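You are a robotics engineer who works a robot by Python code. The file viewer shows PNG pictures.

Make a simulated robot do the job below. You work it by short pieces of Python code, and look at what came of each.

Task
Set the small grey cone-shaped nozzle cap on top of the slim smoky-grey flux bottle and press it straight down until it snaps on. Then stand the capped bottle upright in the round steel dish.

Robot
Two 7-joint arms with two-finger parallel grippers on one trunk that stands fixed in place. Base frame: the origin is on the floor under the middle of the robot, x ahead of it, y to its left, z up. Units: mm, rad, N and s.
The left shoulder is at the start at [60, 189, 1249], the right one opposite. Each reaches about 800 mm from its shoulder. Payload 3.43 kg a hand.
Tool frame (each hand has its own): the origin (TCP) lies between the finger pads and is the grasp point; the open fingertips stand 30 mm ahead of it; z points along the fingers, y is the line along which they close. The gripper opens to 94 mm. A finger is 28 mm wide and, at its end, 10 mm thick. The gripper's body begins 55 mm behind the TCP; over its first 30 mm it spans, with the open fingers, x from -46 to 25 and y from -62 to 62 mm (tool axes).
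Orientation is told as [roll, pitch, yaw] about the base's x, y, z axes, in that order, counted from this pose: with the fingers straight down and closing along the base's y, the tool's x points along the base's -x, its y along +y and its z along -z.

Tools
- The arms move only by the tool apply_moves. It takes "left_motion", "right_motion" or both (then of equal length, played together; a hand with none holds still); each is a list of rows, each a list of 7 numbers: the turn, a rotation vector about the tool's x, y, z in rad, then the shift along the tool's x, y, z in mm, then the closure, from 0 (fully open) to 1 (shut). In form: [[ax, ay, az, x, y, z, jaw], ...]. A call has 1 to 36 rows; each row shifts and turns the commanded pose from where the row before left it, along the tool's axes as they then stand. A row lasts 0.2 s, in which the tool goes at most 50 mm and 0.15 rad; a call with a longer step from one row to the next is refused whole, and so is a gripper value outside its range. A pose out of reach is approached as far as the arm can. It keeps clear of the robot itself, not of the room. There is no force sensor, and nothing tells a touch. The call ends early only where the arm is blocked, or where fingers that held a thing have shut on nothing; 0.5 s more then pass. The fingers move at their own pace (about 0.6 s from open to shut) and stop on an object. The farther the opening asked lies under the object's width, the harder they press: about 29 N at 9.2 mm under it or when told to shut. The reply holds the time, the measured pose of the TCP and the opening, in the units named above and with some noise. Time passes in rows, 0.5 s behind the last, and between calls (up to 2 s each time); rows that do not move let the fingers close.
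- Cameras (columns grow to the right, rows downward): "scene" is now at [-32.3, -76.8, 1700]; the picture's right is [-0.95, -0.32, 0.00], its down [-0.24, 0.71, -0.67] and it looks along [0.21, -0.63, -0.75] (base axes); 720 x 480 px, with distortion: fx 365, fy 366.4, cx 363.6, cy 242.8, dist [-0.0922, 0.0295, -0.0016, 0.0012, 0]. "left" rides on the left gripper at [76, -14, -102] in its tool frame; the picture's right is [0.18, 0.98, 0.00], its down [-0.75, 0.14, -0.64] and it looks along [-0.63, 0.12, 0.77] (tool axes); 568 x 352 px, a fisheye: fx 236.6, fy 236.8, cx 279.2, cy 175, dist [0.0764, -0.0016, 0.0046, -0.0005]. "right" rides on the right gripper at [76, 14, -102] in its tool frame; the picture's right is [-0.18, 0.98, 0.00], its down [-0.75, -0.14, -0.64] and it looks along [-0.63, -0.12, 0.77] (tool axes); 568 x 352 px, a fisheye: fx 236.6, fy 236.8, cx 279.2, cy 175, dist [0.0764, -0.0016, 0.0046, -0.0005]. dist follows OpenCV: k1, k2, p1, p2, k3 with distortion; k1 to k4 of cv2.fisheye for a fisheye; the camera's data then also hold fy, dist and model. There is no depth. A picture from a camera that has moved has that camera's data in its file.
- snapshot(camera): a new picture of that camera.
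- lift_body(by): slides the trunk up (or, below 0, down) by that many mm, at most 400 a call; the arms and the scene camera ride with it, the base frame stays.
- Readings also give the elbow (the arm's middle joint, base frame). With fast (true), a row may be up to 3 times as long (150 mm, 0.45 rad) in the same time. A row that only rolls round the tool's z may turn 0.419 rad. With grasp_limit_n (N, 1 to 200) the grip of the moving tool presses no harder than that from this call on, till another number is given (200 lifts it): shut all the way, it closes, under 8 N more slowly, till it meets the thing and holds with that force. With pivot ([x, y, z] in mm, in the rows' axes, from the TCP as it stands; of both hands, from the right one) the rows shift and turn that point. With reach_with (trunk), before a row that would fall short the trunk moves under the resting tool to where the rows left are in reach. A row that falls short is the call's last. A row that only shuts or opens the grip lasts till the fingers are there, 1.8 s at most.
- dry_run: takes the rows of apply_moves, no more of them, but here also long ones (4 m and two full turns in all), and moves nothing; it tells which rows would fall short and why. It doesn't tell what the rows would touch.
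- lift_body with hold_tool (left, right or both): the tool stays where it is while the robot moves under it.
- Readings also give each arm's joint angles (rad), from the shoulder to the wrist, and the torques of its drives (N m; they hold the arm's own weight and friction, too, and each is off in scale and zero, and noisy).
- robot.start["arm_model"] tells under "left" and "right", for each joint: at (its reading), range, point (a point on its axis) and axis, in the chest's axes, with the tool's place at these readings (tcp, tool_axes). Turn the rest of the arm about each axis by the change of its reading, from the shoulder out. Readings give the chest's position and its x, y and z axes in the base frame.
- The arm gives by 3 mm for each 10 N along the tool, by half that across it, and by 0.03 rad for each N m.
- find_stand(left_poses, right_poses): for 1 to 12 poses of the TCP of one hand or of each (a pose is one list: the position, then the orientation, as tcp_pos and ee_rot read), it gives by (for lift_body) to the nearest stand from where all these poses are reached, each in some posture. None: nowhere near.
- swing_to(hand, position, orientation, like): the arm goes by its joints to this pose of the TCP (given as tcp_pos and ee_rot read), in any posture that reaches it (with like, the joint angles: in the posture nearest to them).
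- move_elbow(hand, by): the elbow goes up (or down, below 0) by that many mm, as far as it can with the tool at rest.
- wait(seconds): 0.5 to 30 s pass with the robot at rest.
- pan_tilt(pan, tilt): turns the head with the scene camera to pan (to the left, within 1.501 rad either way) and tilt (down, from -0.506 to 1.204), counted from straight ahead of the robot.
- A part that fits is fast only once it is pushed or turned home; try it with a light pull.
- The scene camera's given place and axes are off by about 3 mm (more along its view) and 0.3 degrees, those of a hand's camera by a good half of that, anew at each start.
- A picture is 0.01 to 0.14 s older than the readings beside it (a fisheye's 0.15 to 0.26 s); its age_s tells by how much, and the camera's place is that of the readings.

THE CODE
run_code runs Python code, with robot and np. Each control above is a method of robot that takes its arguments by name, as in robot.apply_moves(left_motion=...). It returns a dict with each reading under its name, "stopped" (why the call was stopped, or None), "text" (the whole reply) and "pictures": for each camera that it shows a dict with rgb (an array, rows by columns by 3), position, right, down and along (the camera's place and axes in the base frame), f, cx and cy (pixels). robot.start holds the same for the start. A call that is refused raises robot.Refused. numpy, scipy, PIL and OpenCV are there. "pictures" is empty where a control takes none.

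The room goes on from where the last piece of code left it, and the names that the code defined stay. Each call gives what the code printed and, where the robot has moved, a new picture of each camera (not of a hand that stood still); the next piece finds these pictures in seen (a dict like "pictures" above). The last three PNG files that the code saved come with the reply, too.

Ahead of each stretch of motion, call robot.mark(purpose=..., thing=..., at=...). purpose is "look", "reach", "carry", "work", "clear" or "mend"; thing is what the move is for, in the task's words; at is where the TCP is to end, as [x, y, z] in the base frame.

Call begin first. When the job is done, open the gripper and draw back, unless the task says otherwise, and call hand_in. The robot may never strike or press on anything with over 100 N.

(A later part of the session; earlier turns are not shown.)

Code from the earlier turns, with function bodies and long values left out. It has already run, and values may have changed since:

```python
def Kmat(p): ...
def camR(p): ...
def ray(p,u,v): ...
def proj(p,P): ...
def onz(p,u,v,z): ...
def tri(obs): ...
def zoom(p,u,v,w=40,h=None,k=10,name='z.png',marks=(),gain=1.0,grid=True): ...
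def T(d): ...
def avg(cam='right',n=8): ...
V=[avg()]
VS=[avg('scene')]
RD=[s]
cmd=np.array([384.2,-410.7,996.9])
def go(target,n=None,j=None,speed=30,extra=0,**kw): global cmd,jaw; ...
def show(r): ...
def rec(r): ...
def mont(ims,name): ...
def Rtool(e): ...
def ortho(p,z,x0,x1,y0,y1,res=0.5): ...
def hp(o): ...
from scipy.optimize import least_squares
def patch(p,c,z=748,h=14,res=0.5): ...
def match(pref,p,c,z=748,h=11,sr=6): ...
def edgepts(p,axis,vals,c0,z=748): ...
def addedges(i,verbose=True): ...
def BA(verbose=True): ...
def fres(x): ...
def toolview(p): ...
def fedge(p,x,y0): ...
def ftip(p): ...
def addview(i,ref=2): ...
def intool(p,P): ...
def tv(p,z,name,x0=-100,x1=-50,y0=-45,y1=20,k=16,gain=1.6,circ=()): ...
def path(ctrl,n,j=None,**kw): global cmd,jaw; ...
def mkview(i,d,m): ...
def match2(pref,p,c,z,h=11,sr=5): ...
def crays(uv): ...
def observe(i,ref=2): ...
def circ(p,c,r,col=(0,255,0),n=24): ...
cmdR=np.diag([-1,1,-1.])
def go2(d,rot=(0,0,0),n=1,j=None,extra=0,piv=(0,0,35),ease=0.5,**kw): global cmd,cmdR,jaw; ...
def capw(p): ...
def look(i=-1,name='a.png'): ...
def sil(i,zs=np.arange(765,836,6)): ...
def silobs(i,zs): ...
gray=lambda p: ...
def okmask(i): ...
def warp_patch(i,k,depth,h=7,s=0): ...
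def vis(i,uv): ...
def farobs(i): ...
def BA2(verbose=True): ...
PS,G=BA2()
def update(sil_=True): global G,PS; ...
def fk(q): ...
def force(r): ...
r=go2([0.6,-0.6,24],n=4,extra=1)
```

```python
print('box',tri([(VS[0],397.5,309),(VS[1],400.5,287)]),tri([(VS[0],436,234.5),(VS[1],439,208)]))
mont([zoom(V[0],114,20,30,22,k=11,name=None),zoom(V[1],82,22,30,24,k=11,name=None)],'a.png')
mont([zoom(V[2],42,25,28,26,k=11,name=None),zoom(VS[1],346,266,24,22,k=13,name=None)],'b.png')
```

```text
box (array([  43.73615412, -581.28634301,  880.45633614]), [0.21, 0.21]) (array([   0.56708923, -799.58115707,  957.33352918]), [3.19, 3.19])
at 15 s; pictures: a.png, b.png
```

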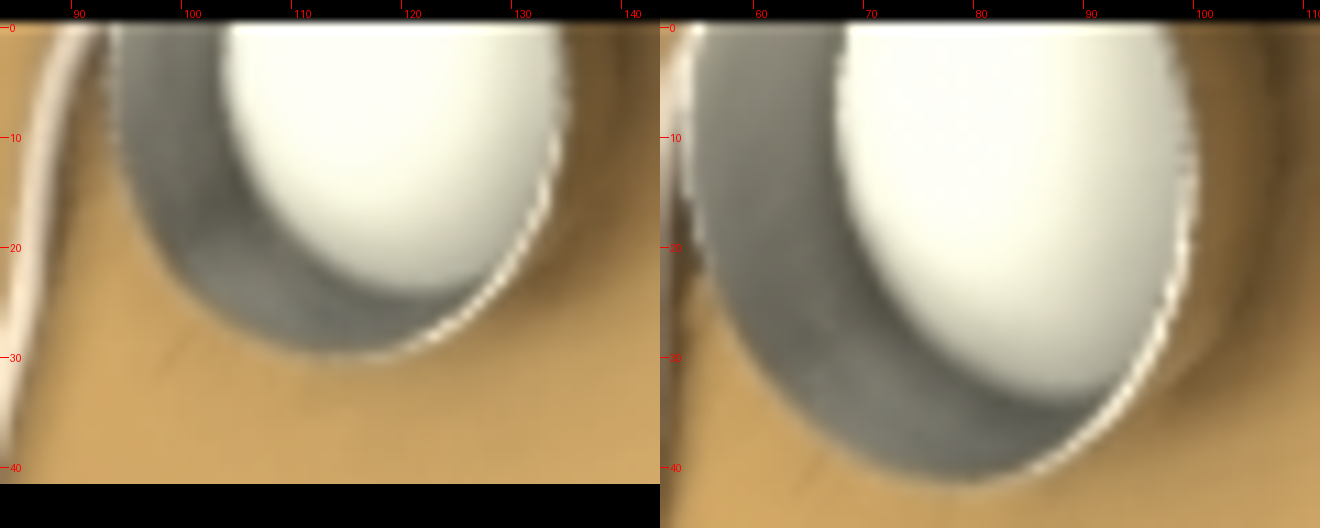

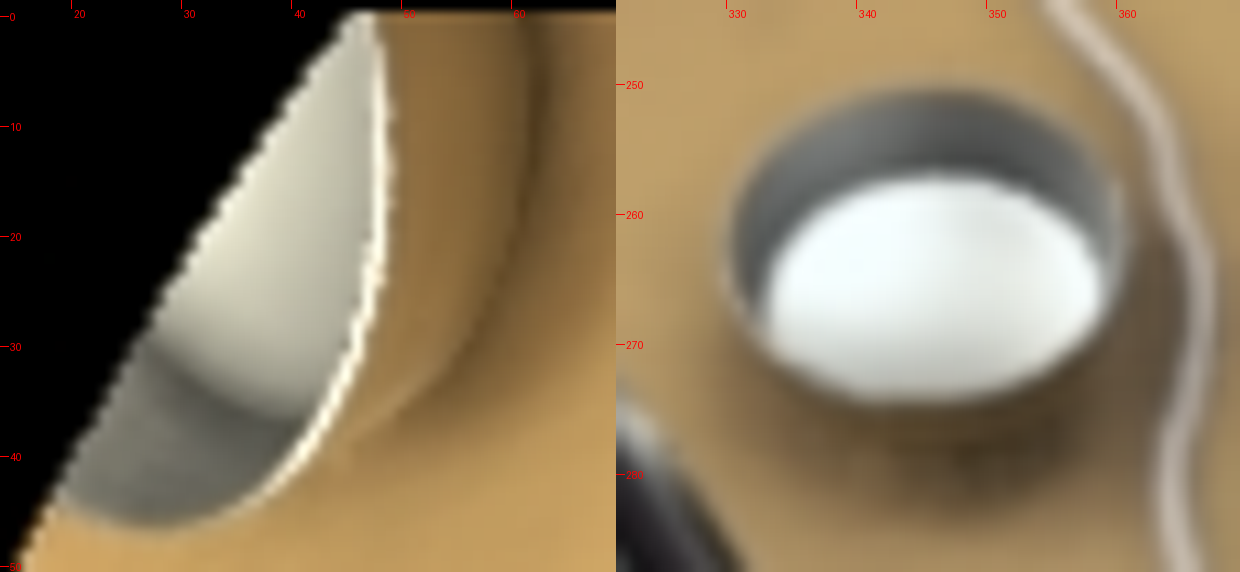

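```python
rim=[(0,93.6,4),(0,94.5,13),(0,100,23.5),(0,114,30.3),(0,123,28.2),(0,130,21.5),(0,134.2,11),
     (1,54,10),(1,55,20),(1,62,33),(1,78,41.7),(1,90,37.8),(1,97,27.5),(1,99.5,15),
     (2,48,8),(2,47.7,21),(2,45.8,30),(2,40.5,40),(2,28,46.6)]
flo=[(0,103.8,3),(0,105.3,12),(0,111,20.6),(0,121,24),(1,67.5,6),(1,69.5,18),(1,77,29),(1,88,33.8),(2,28,29.3),(2,39,36.6)]
def dres(x):
    return [np.linalg.norm(onz(PS[i],u,v,x[2])[:2]-x[:2])-x[3] for i,u,v in rim]+[np.linalg.norm(onz(PS[i],u,v,x[4])[:2]-x[:2])-x[5] for i,u,v in flo]
so=least_squares(dres,[227,-685,780,44,750,38]); DI=so.x; print(DI.round(1),so.fun.std())
d=np.r_[DI[:2]-capw(PS[-1])[:2],0]; print(d)
print(robot.dry_run(right_motion=[[0,0,0]+(cmdR.T@np.array(a)).tolist()+[1] for a in([0,0,55],d,[0,0,-68],[0,0,130])])['text'])
```

```text
[ 226.5 -678.5  775.2   44.4  751.4   37.2] 0.4899129293631315
[-227.67294554 -142.57009773    0.        ]
every row is in reach
at 15 s; pictures: scene
```

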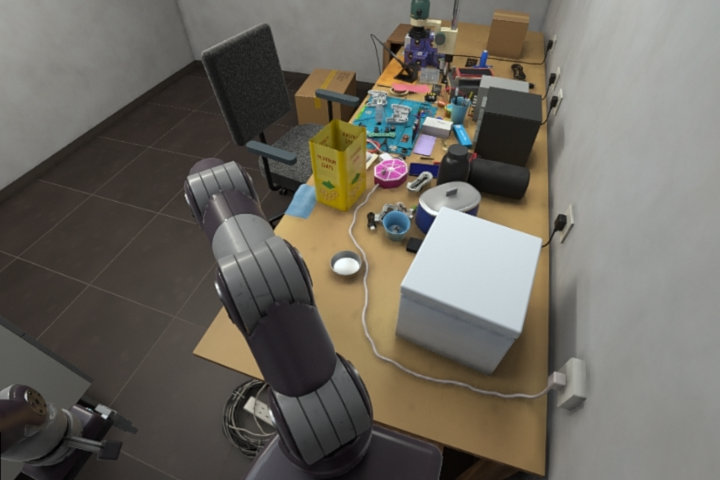

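```python
from math import comb
def bez(ctrl,n):
    P=np.vstack([np.zeros(3)]+[np.array(c,float) for c in ctrl]); m=len(P)-1
    u=np.linspace(0,1,400); B=sum(comb(m,k)*(u**k*(1-u)**(m-k))[:,None]*P[k] for k in range(m+1))
    L=np.r_[0,np.cumsum(np.linalg.norm(np.diff(B,axis=0),axis=1))]
    t=np.arange(n+1)/n; f=0.15*t+0.85*(3*t**2-2*t**3)
    return np.stack([np.interp(f*L[-1],L,B[:,a]) for a in range(3)],1)
W=bez([0.1*d+[0,0,50],d+[0,0,120],d+[0,0,4]],15)
cl=[(round(float(np.linalg.norm((w-d)[:2]))),round(float(760+w[2]))) for w in W]; print(cl)
assert all(z>790 for h,z in cl if 18<h<80)
robot.mark(purpose='carry',thing='capped flux bottle',at=(cmd+d+[0,0,-10]).round(1).tolist())
r=robot.apply_moves(right_motion=[[0,0,0]+(cmdR.T@a).tolist()+[1.0] for a in np.diff(W,axis=0)]); cmd=cmd+W[-1]; show(r); force(r); rec(r)
S1=avg('scene')
zoom(V[-1],284,85,70,70,k=7,name='a.png'); zoom(S1,346,250,45,45,k=10,name='b.png')
```

```text
[(269, 760), (265, 766), (256, 775), (241, 785), (221, 796), (197, 806), (169, 815), (140, 821), (110, 826), (80, 827), (52, 824), (28, 814), (11, 800), (3, 783), (0, 771), (0, 764)]
stopped None t 18.6 cmd [ 224.3 -677.3  908.1] tcp [223.9, -676.2, 910.3] [-0.056, 0.003, 0.001] w 7.6
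  q [1.239, 0.808, 0.463, 1.037, -0.031, 0.778, -1.218] tau [-0.61, -11.56, -10.67, -5.2, -0.14, -0.29, 0.07] chest [0.6, -0.7, 1148.9]
  force on hand [-0.2  0.8  1.4]
  view 15 [ 147.7 -657.1 1013.4] [ 0.6293 -0.162  -0.7601] [ 0.1834  0.9813 -0.0573]
at 19 s; pictures: scene, right, a.png, b.png
```

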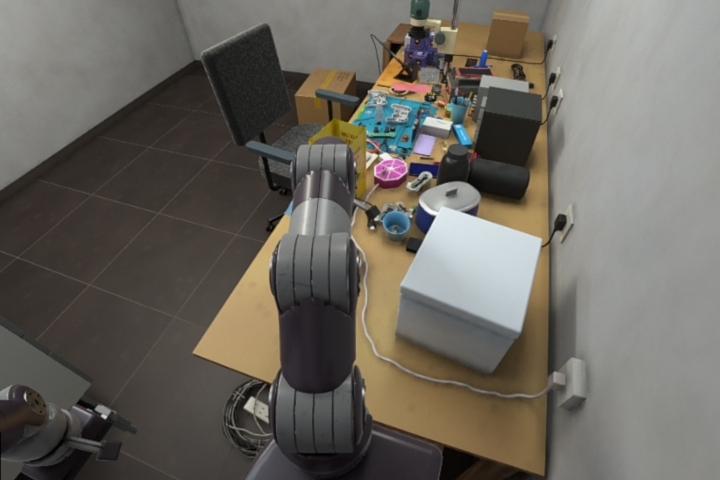

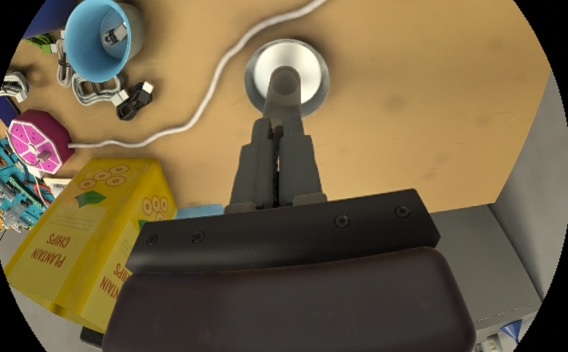

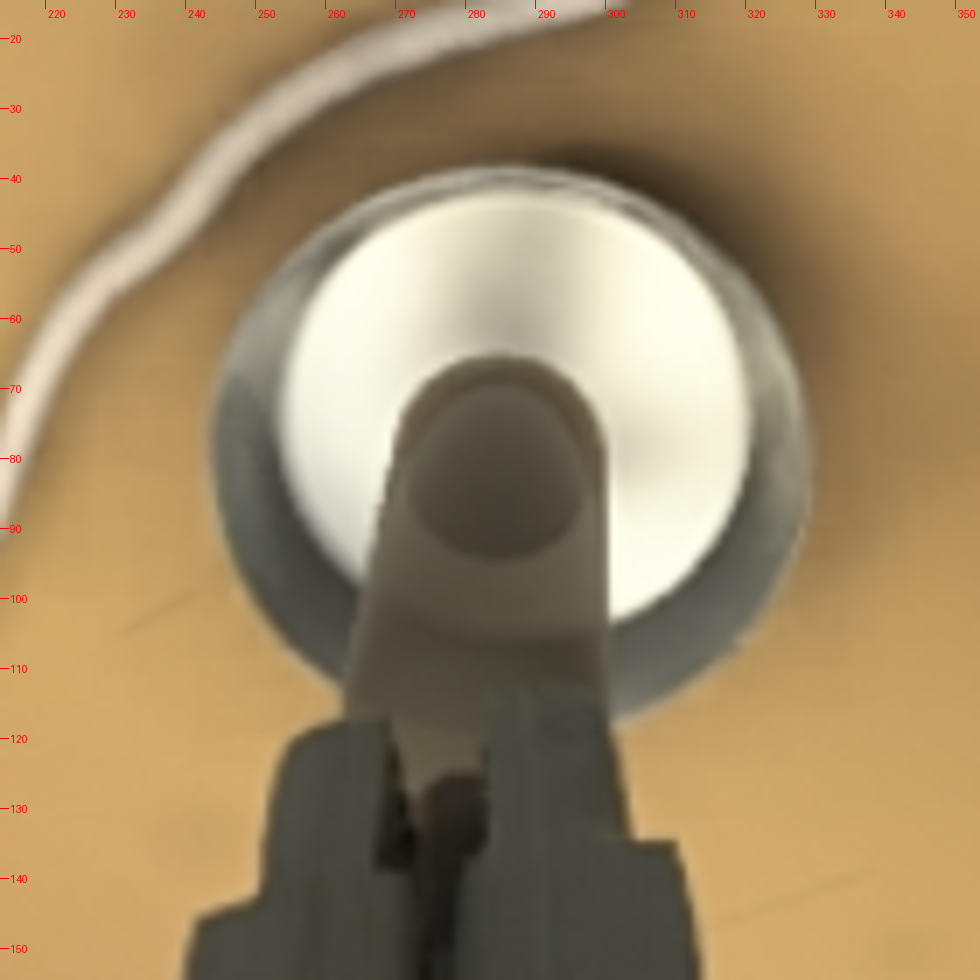

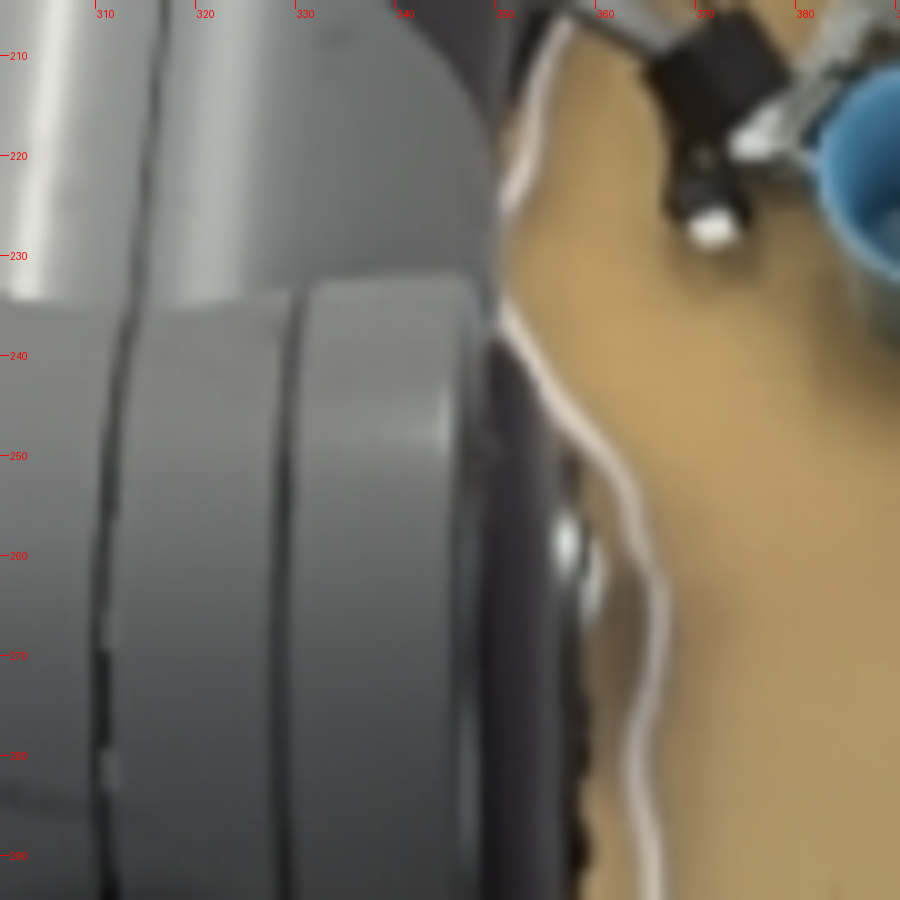

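```python
tau0=np.array(RD[-1]['right_joint torques'])
r=go2([0,0,-16],n=4,ease=0.9,extra=1); force(r); rec(r)
zoom(V[-1],284,85,70,70,k=7,name='a.png')
```

```text
stopped None t 19.7 cmd [ 224.3 -677.3  892.1] tcp [224.0, -676.6, 897.9] [-0.059, 0.002, 0.0] w 7.6
  q [1.239, 0.841, 0.464, 1.019, -0.031, 0.759, -1.216] tau [-0.52, -9.08, -8.75, -4.32, -0.13, -0.32, 0.07] chest [1.0, -1.8, 1150.1]
  force on hand [-0.1  0.4  5. ]
  view 16 [ 147.5 -655.5  999.2] [ 0.629  -0.1639 -0.76  ] [ 0.1834  0.9812 -0.0599]
at 20 s; pictures: scene, right, a.png
```

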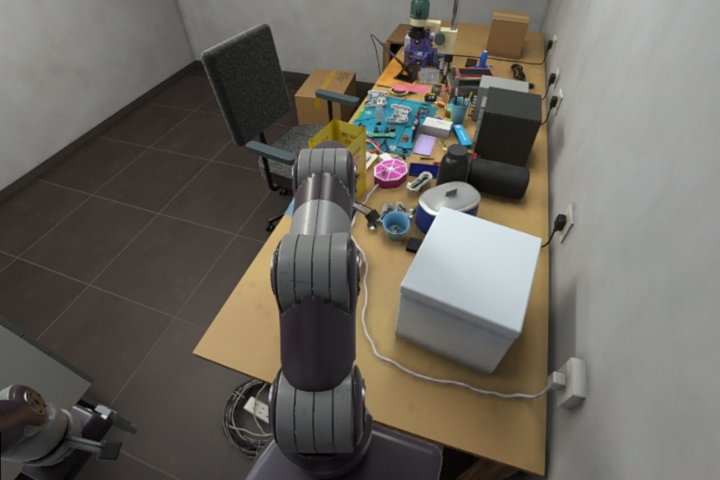

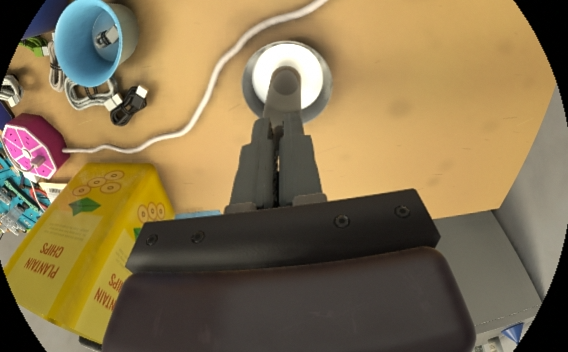

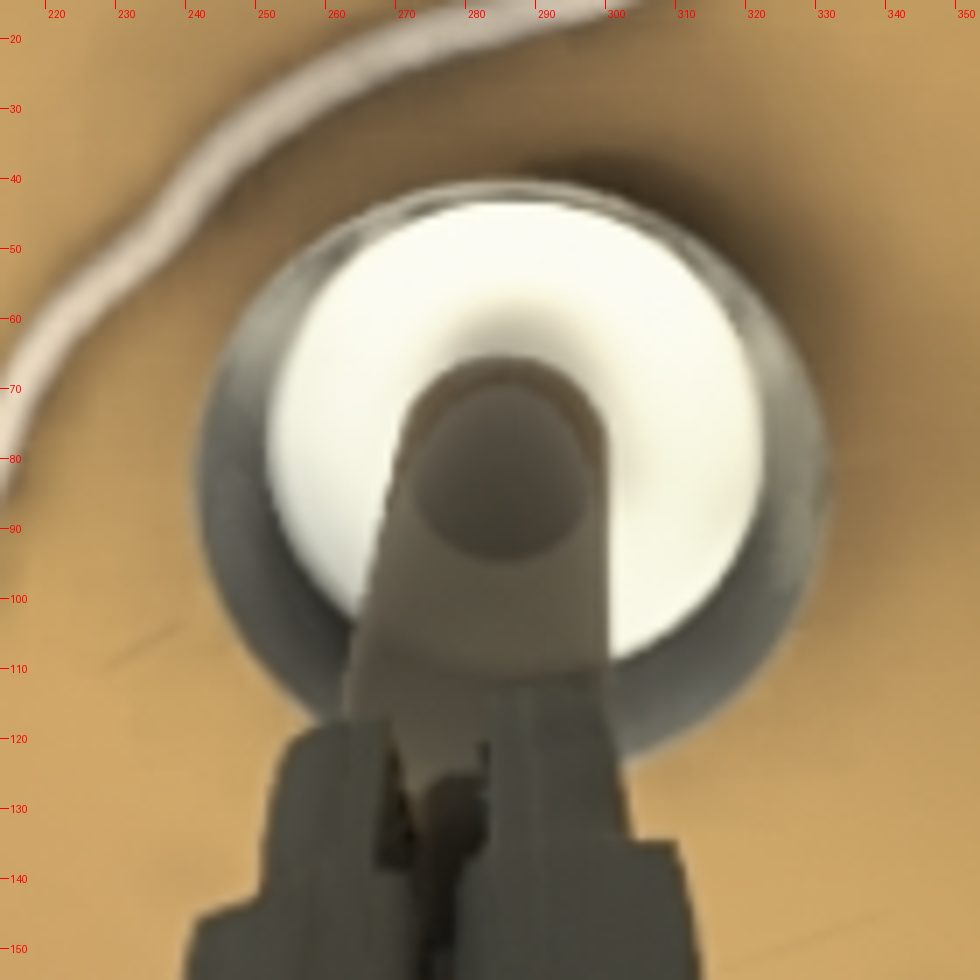

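```python
robot.mark(purpose='clear',thing='capped flux bottle',at=[300,-580,1020])
rows=[[0,0,0]+(cmdR.T@np.array([0,0,2.2])).tolist()+[0.9],[0]*6+[0.78],[0]*6+[0.55]]
r=robot.apply_moves(right_motion=rows); cmd=cmd+[0,0,2.2]; jaw=0.55; show(r); force(r); rec(r)
zoom(V[-1],284,105,55,70,k=7,name='a.png',gain=1.2)
```

```text
stopped None t 20.4 cmd [ 224.3 -677.3  894.3] tcp [223.8, -676.3, 896.9] [-0.057, 0.005, 0.001] w 42.5
  q [1.237, 0.84, 0.466, 1.023, -0.033, 0.761, -1.215] tau [-0.25, -10.86, -10.88, -5.57, -0.12, -0.13, 0.0] chest [1.3, -3.1, 1148.9]
  force on hand [ 0.3 -0.5 -0.5]
  view 17 [ 147.6 -656.2  998.5] [ 0.6275 -0.1601 -0.762 ] [ 0.1833  0.9815 -0.0552]
at 20 s; pictures: scene, right, a.png
```

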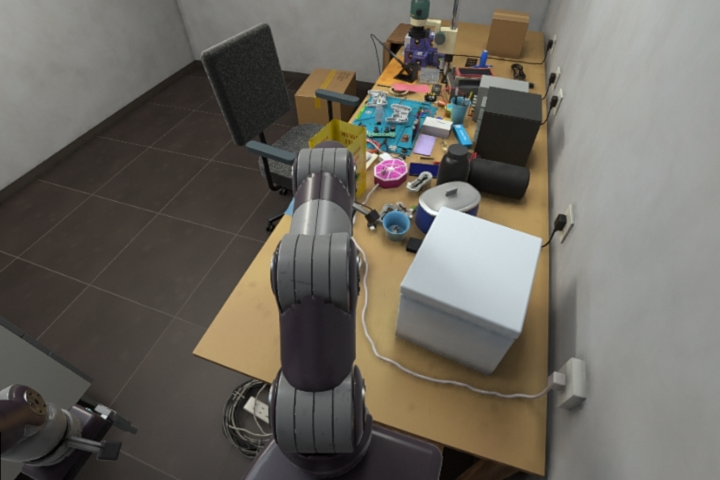

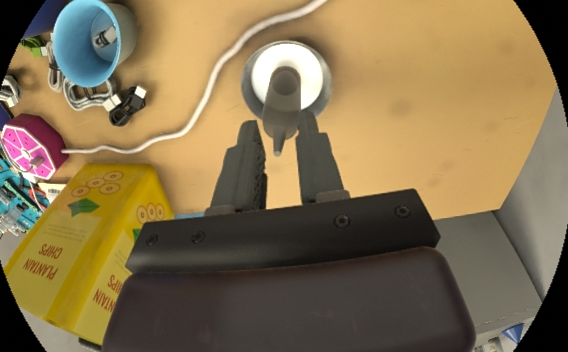

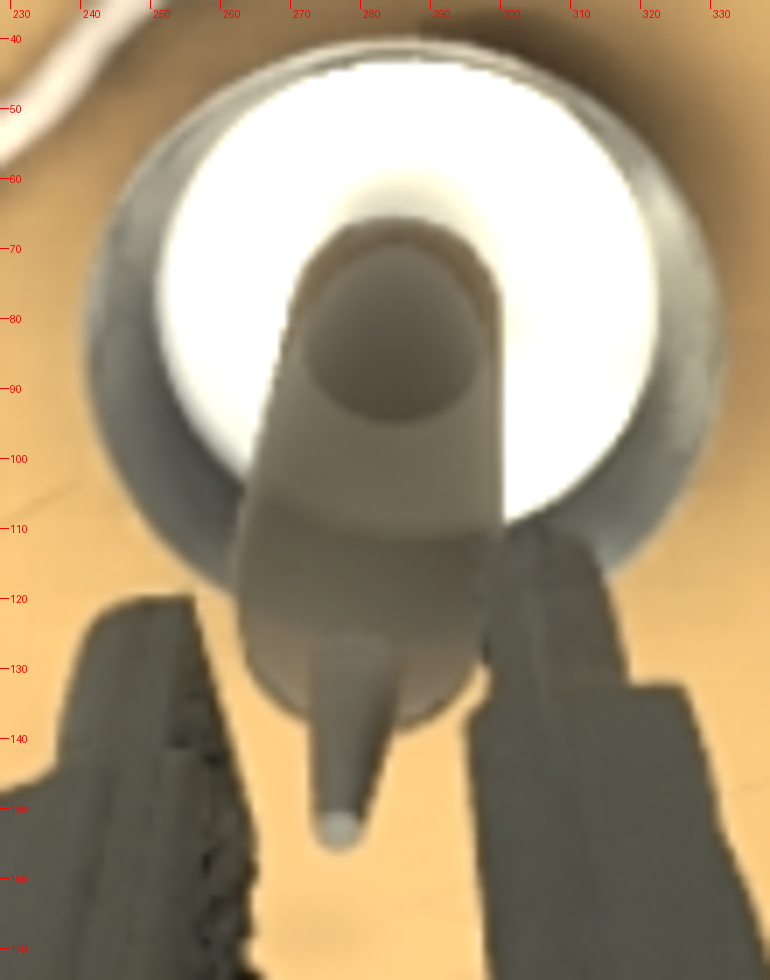

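```python
W=bez([[0,0,100],[30,35,140],[115,140,145]],8)
robot.mark(purpose='clear',thing='capped flux bottle',at=(cmd+W[-1]).round(1).tolist())
js=np.minimum(1,0.55+0.12*np.arange(1,9))
r=robot.apply_moves(right_motion=[[0,0,0]+(cmdR.T@a).tolist()+[float(j)] for a,j in zip(np.diff(W,axis=0),js)]); cmd=cmd+W[-1]; jaw=1.0 if False else float(js[-1]); show(r)
```

```text
stopped None t 22.4 cmd [ 339.3 -537.3 1039.3] tcp [339.0, -535.9, 1042.1] [-0.061, 0.003, 0.0] w 0.0
  q [0.874, 0.347, 0.489, 1.368, -0.051, 0.89, -0.843] tau [0.23, -8.31, -10.56, -6.02, -0.08, -0.08, -0.03] chest [1.5, -1.3, 1149.7]
at 22 s; pictures: scene, right
```

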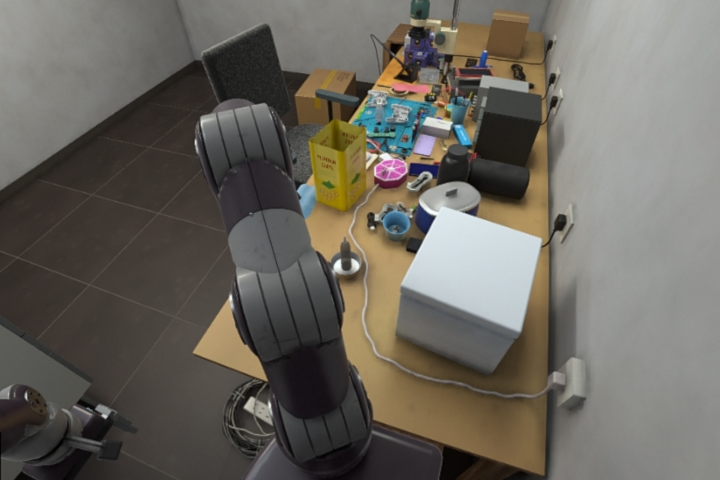

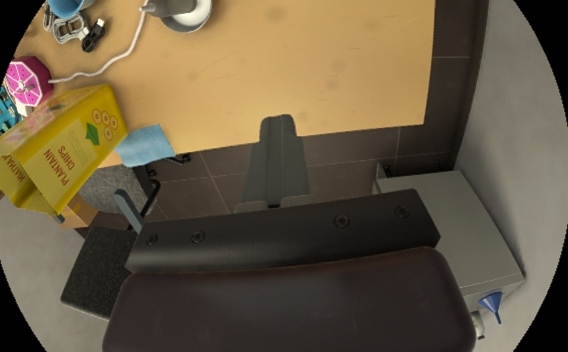

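```python
print([(round(float(w[2])),round(float(94*(1-j)))) for w,j in zip(W[1:],js)])
robot.mark(purpose='mend',thing='gripper, shut by mistake while drawing back',at=cmd.round(1).tolist())
r=robot.apply_moves(right_motion=[[0,0,0,0,0,0,0.0]]); jaw=0; show(r); rec(r)
S2=avg('scene')
mont([zoom(S2,346,256,25,32,k=11,name=None,marks=proj(S2,[[226.5,-678.5,z] for z in(750,860,885)])),zoom(V[-1],175,22,45,22,k=9,name=None,marks=proj(V[-1],[[226.5,-678.5,z] for z in(750,860,885)]))],'a.png')
mont([zoom(VS[1],380,240,110,130,k=3,name=None,grid=False),zoom(S2,380,240,110,130,k=3,name=None,grid=False)],'b.png')
```

```text
[(15, 31), (45, 20), (84, 8), (116, 0), (134, 0), (142, 0), (144, 0), (145, 0)]
stopped None t 23.8 cmd [ 339.3 -537.3 1039.3] tcp [340.6, -536.2, 1042.5] [-0.055, 0.005, 0.0] w 93.5
  q [0.876, 0.354, 0.485, 1.36, -0.049, 0.901, -0.846] tau [-0.44, -8.73, -10.11, -5.62, -0.14, -0.18, 0.05] chest [1.5, -1.5, 1149.7]
  view 18 [ 264.6 -517.4 1144.2] [ 0.6284 -0.1614 -0.7609] [ 0.1846  0.9813 -0.0556]
at 24 s; pictures: scene, right, a.png, b.png
```

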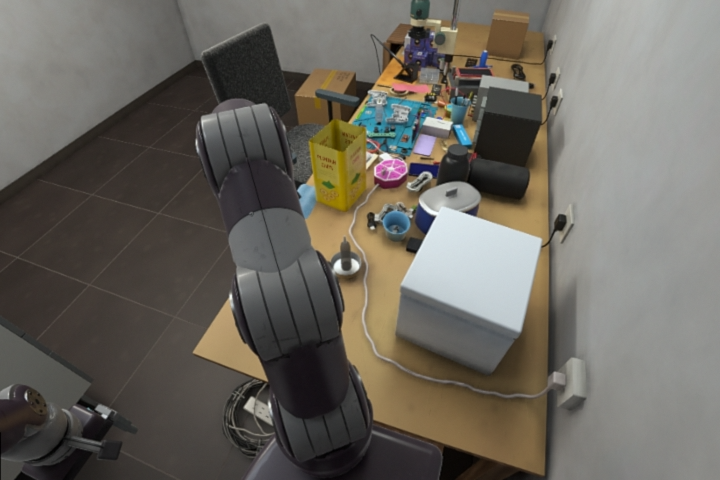

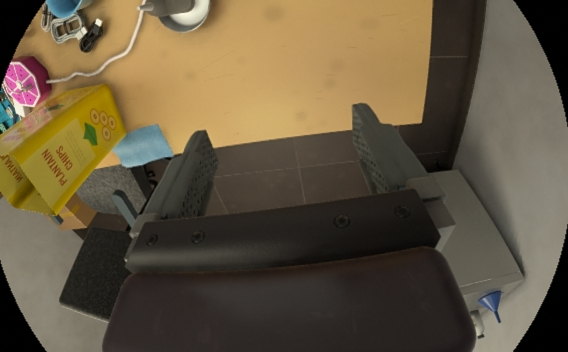

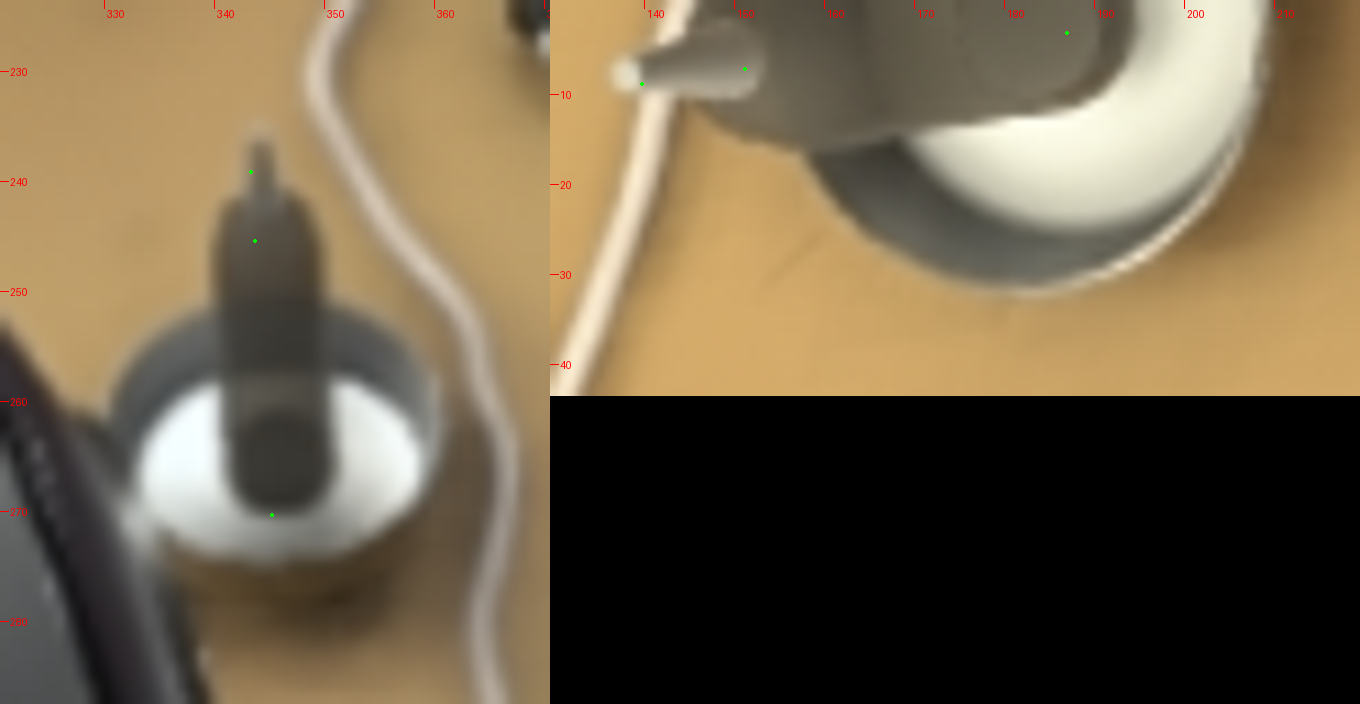

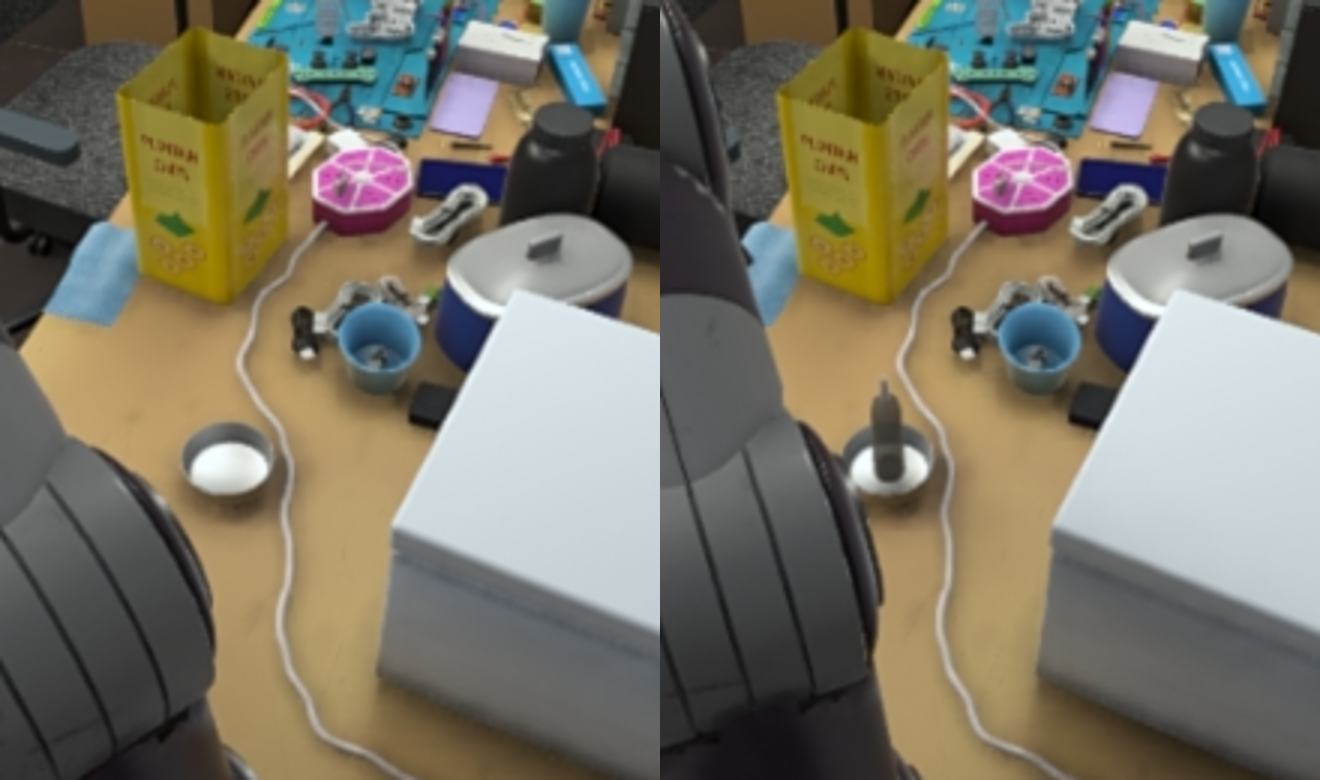

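Request:
hand_in()

```text
Handed in.
```

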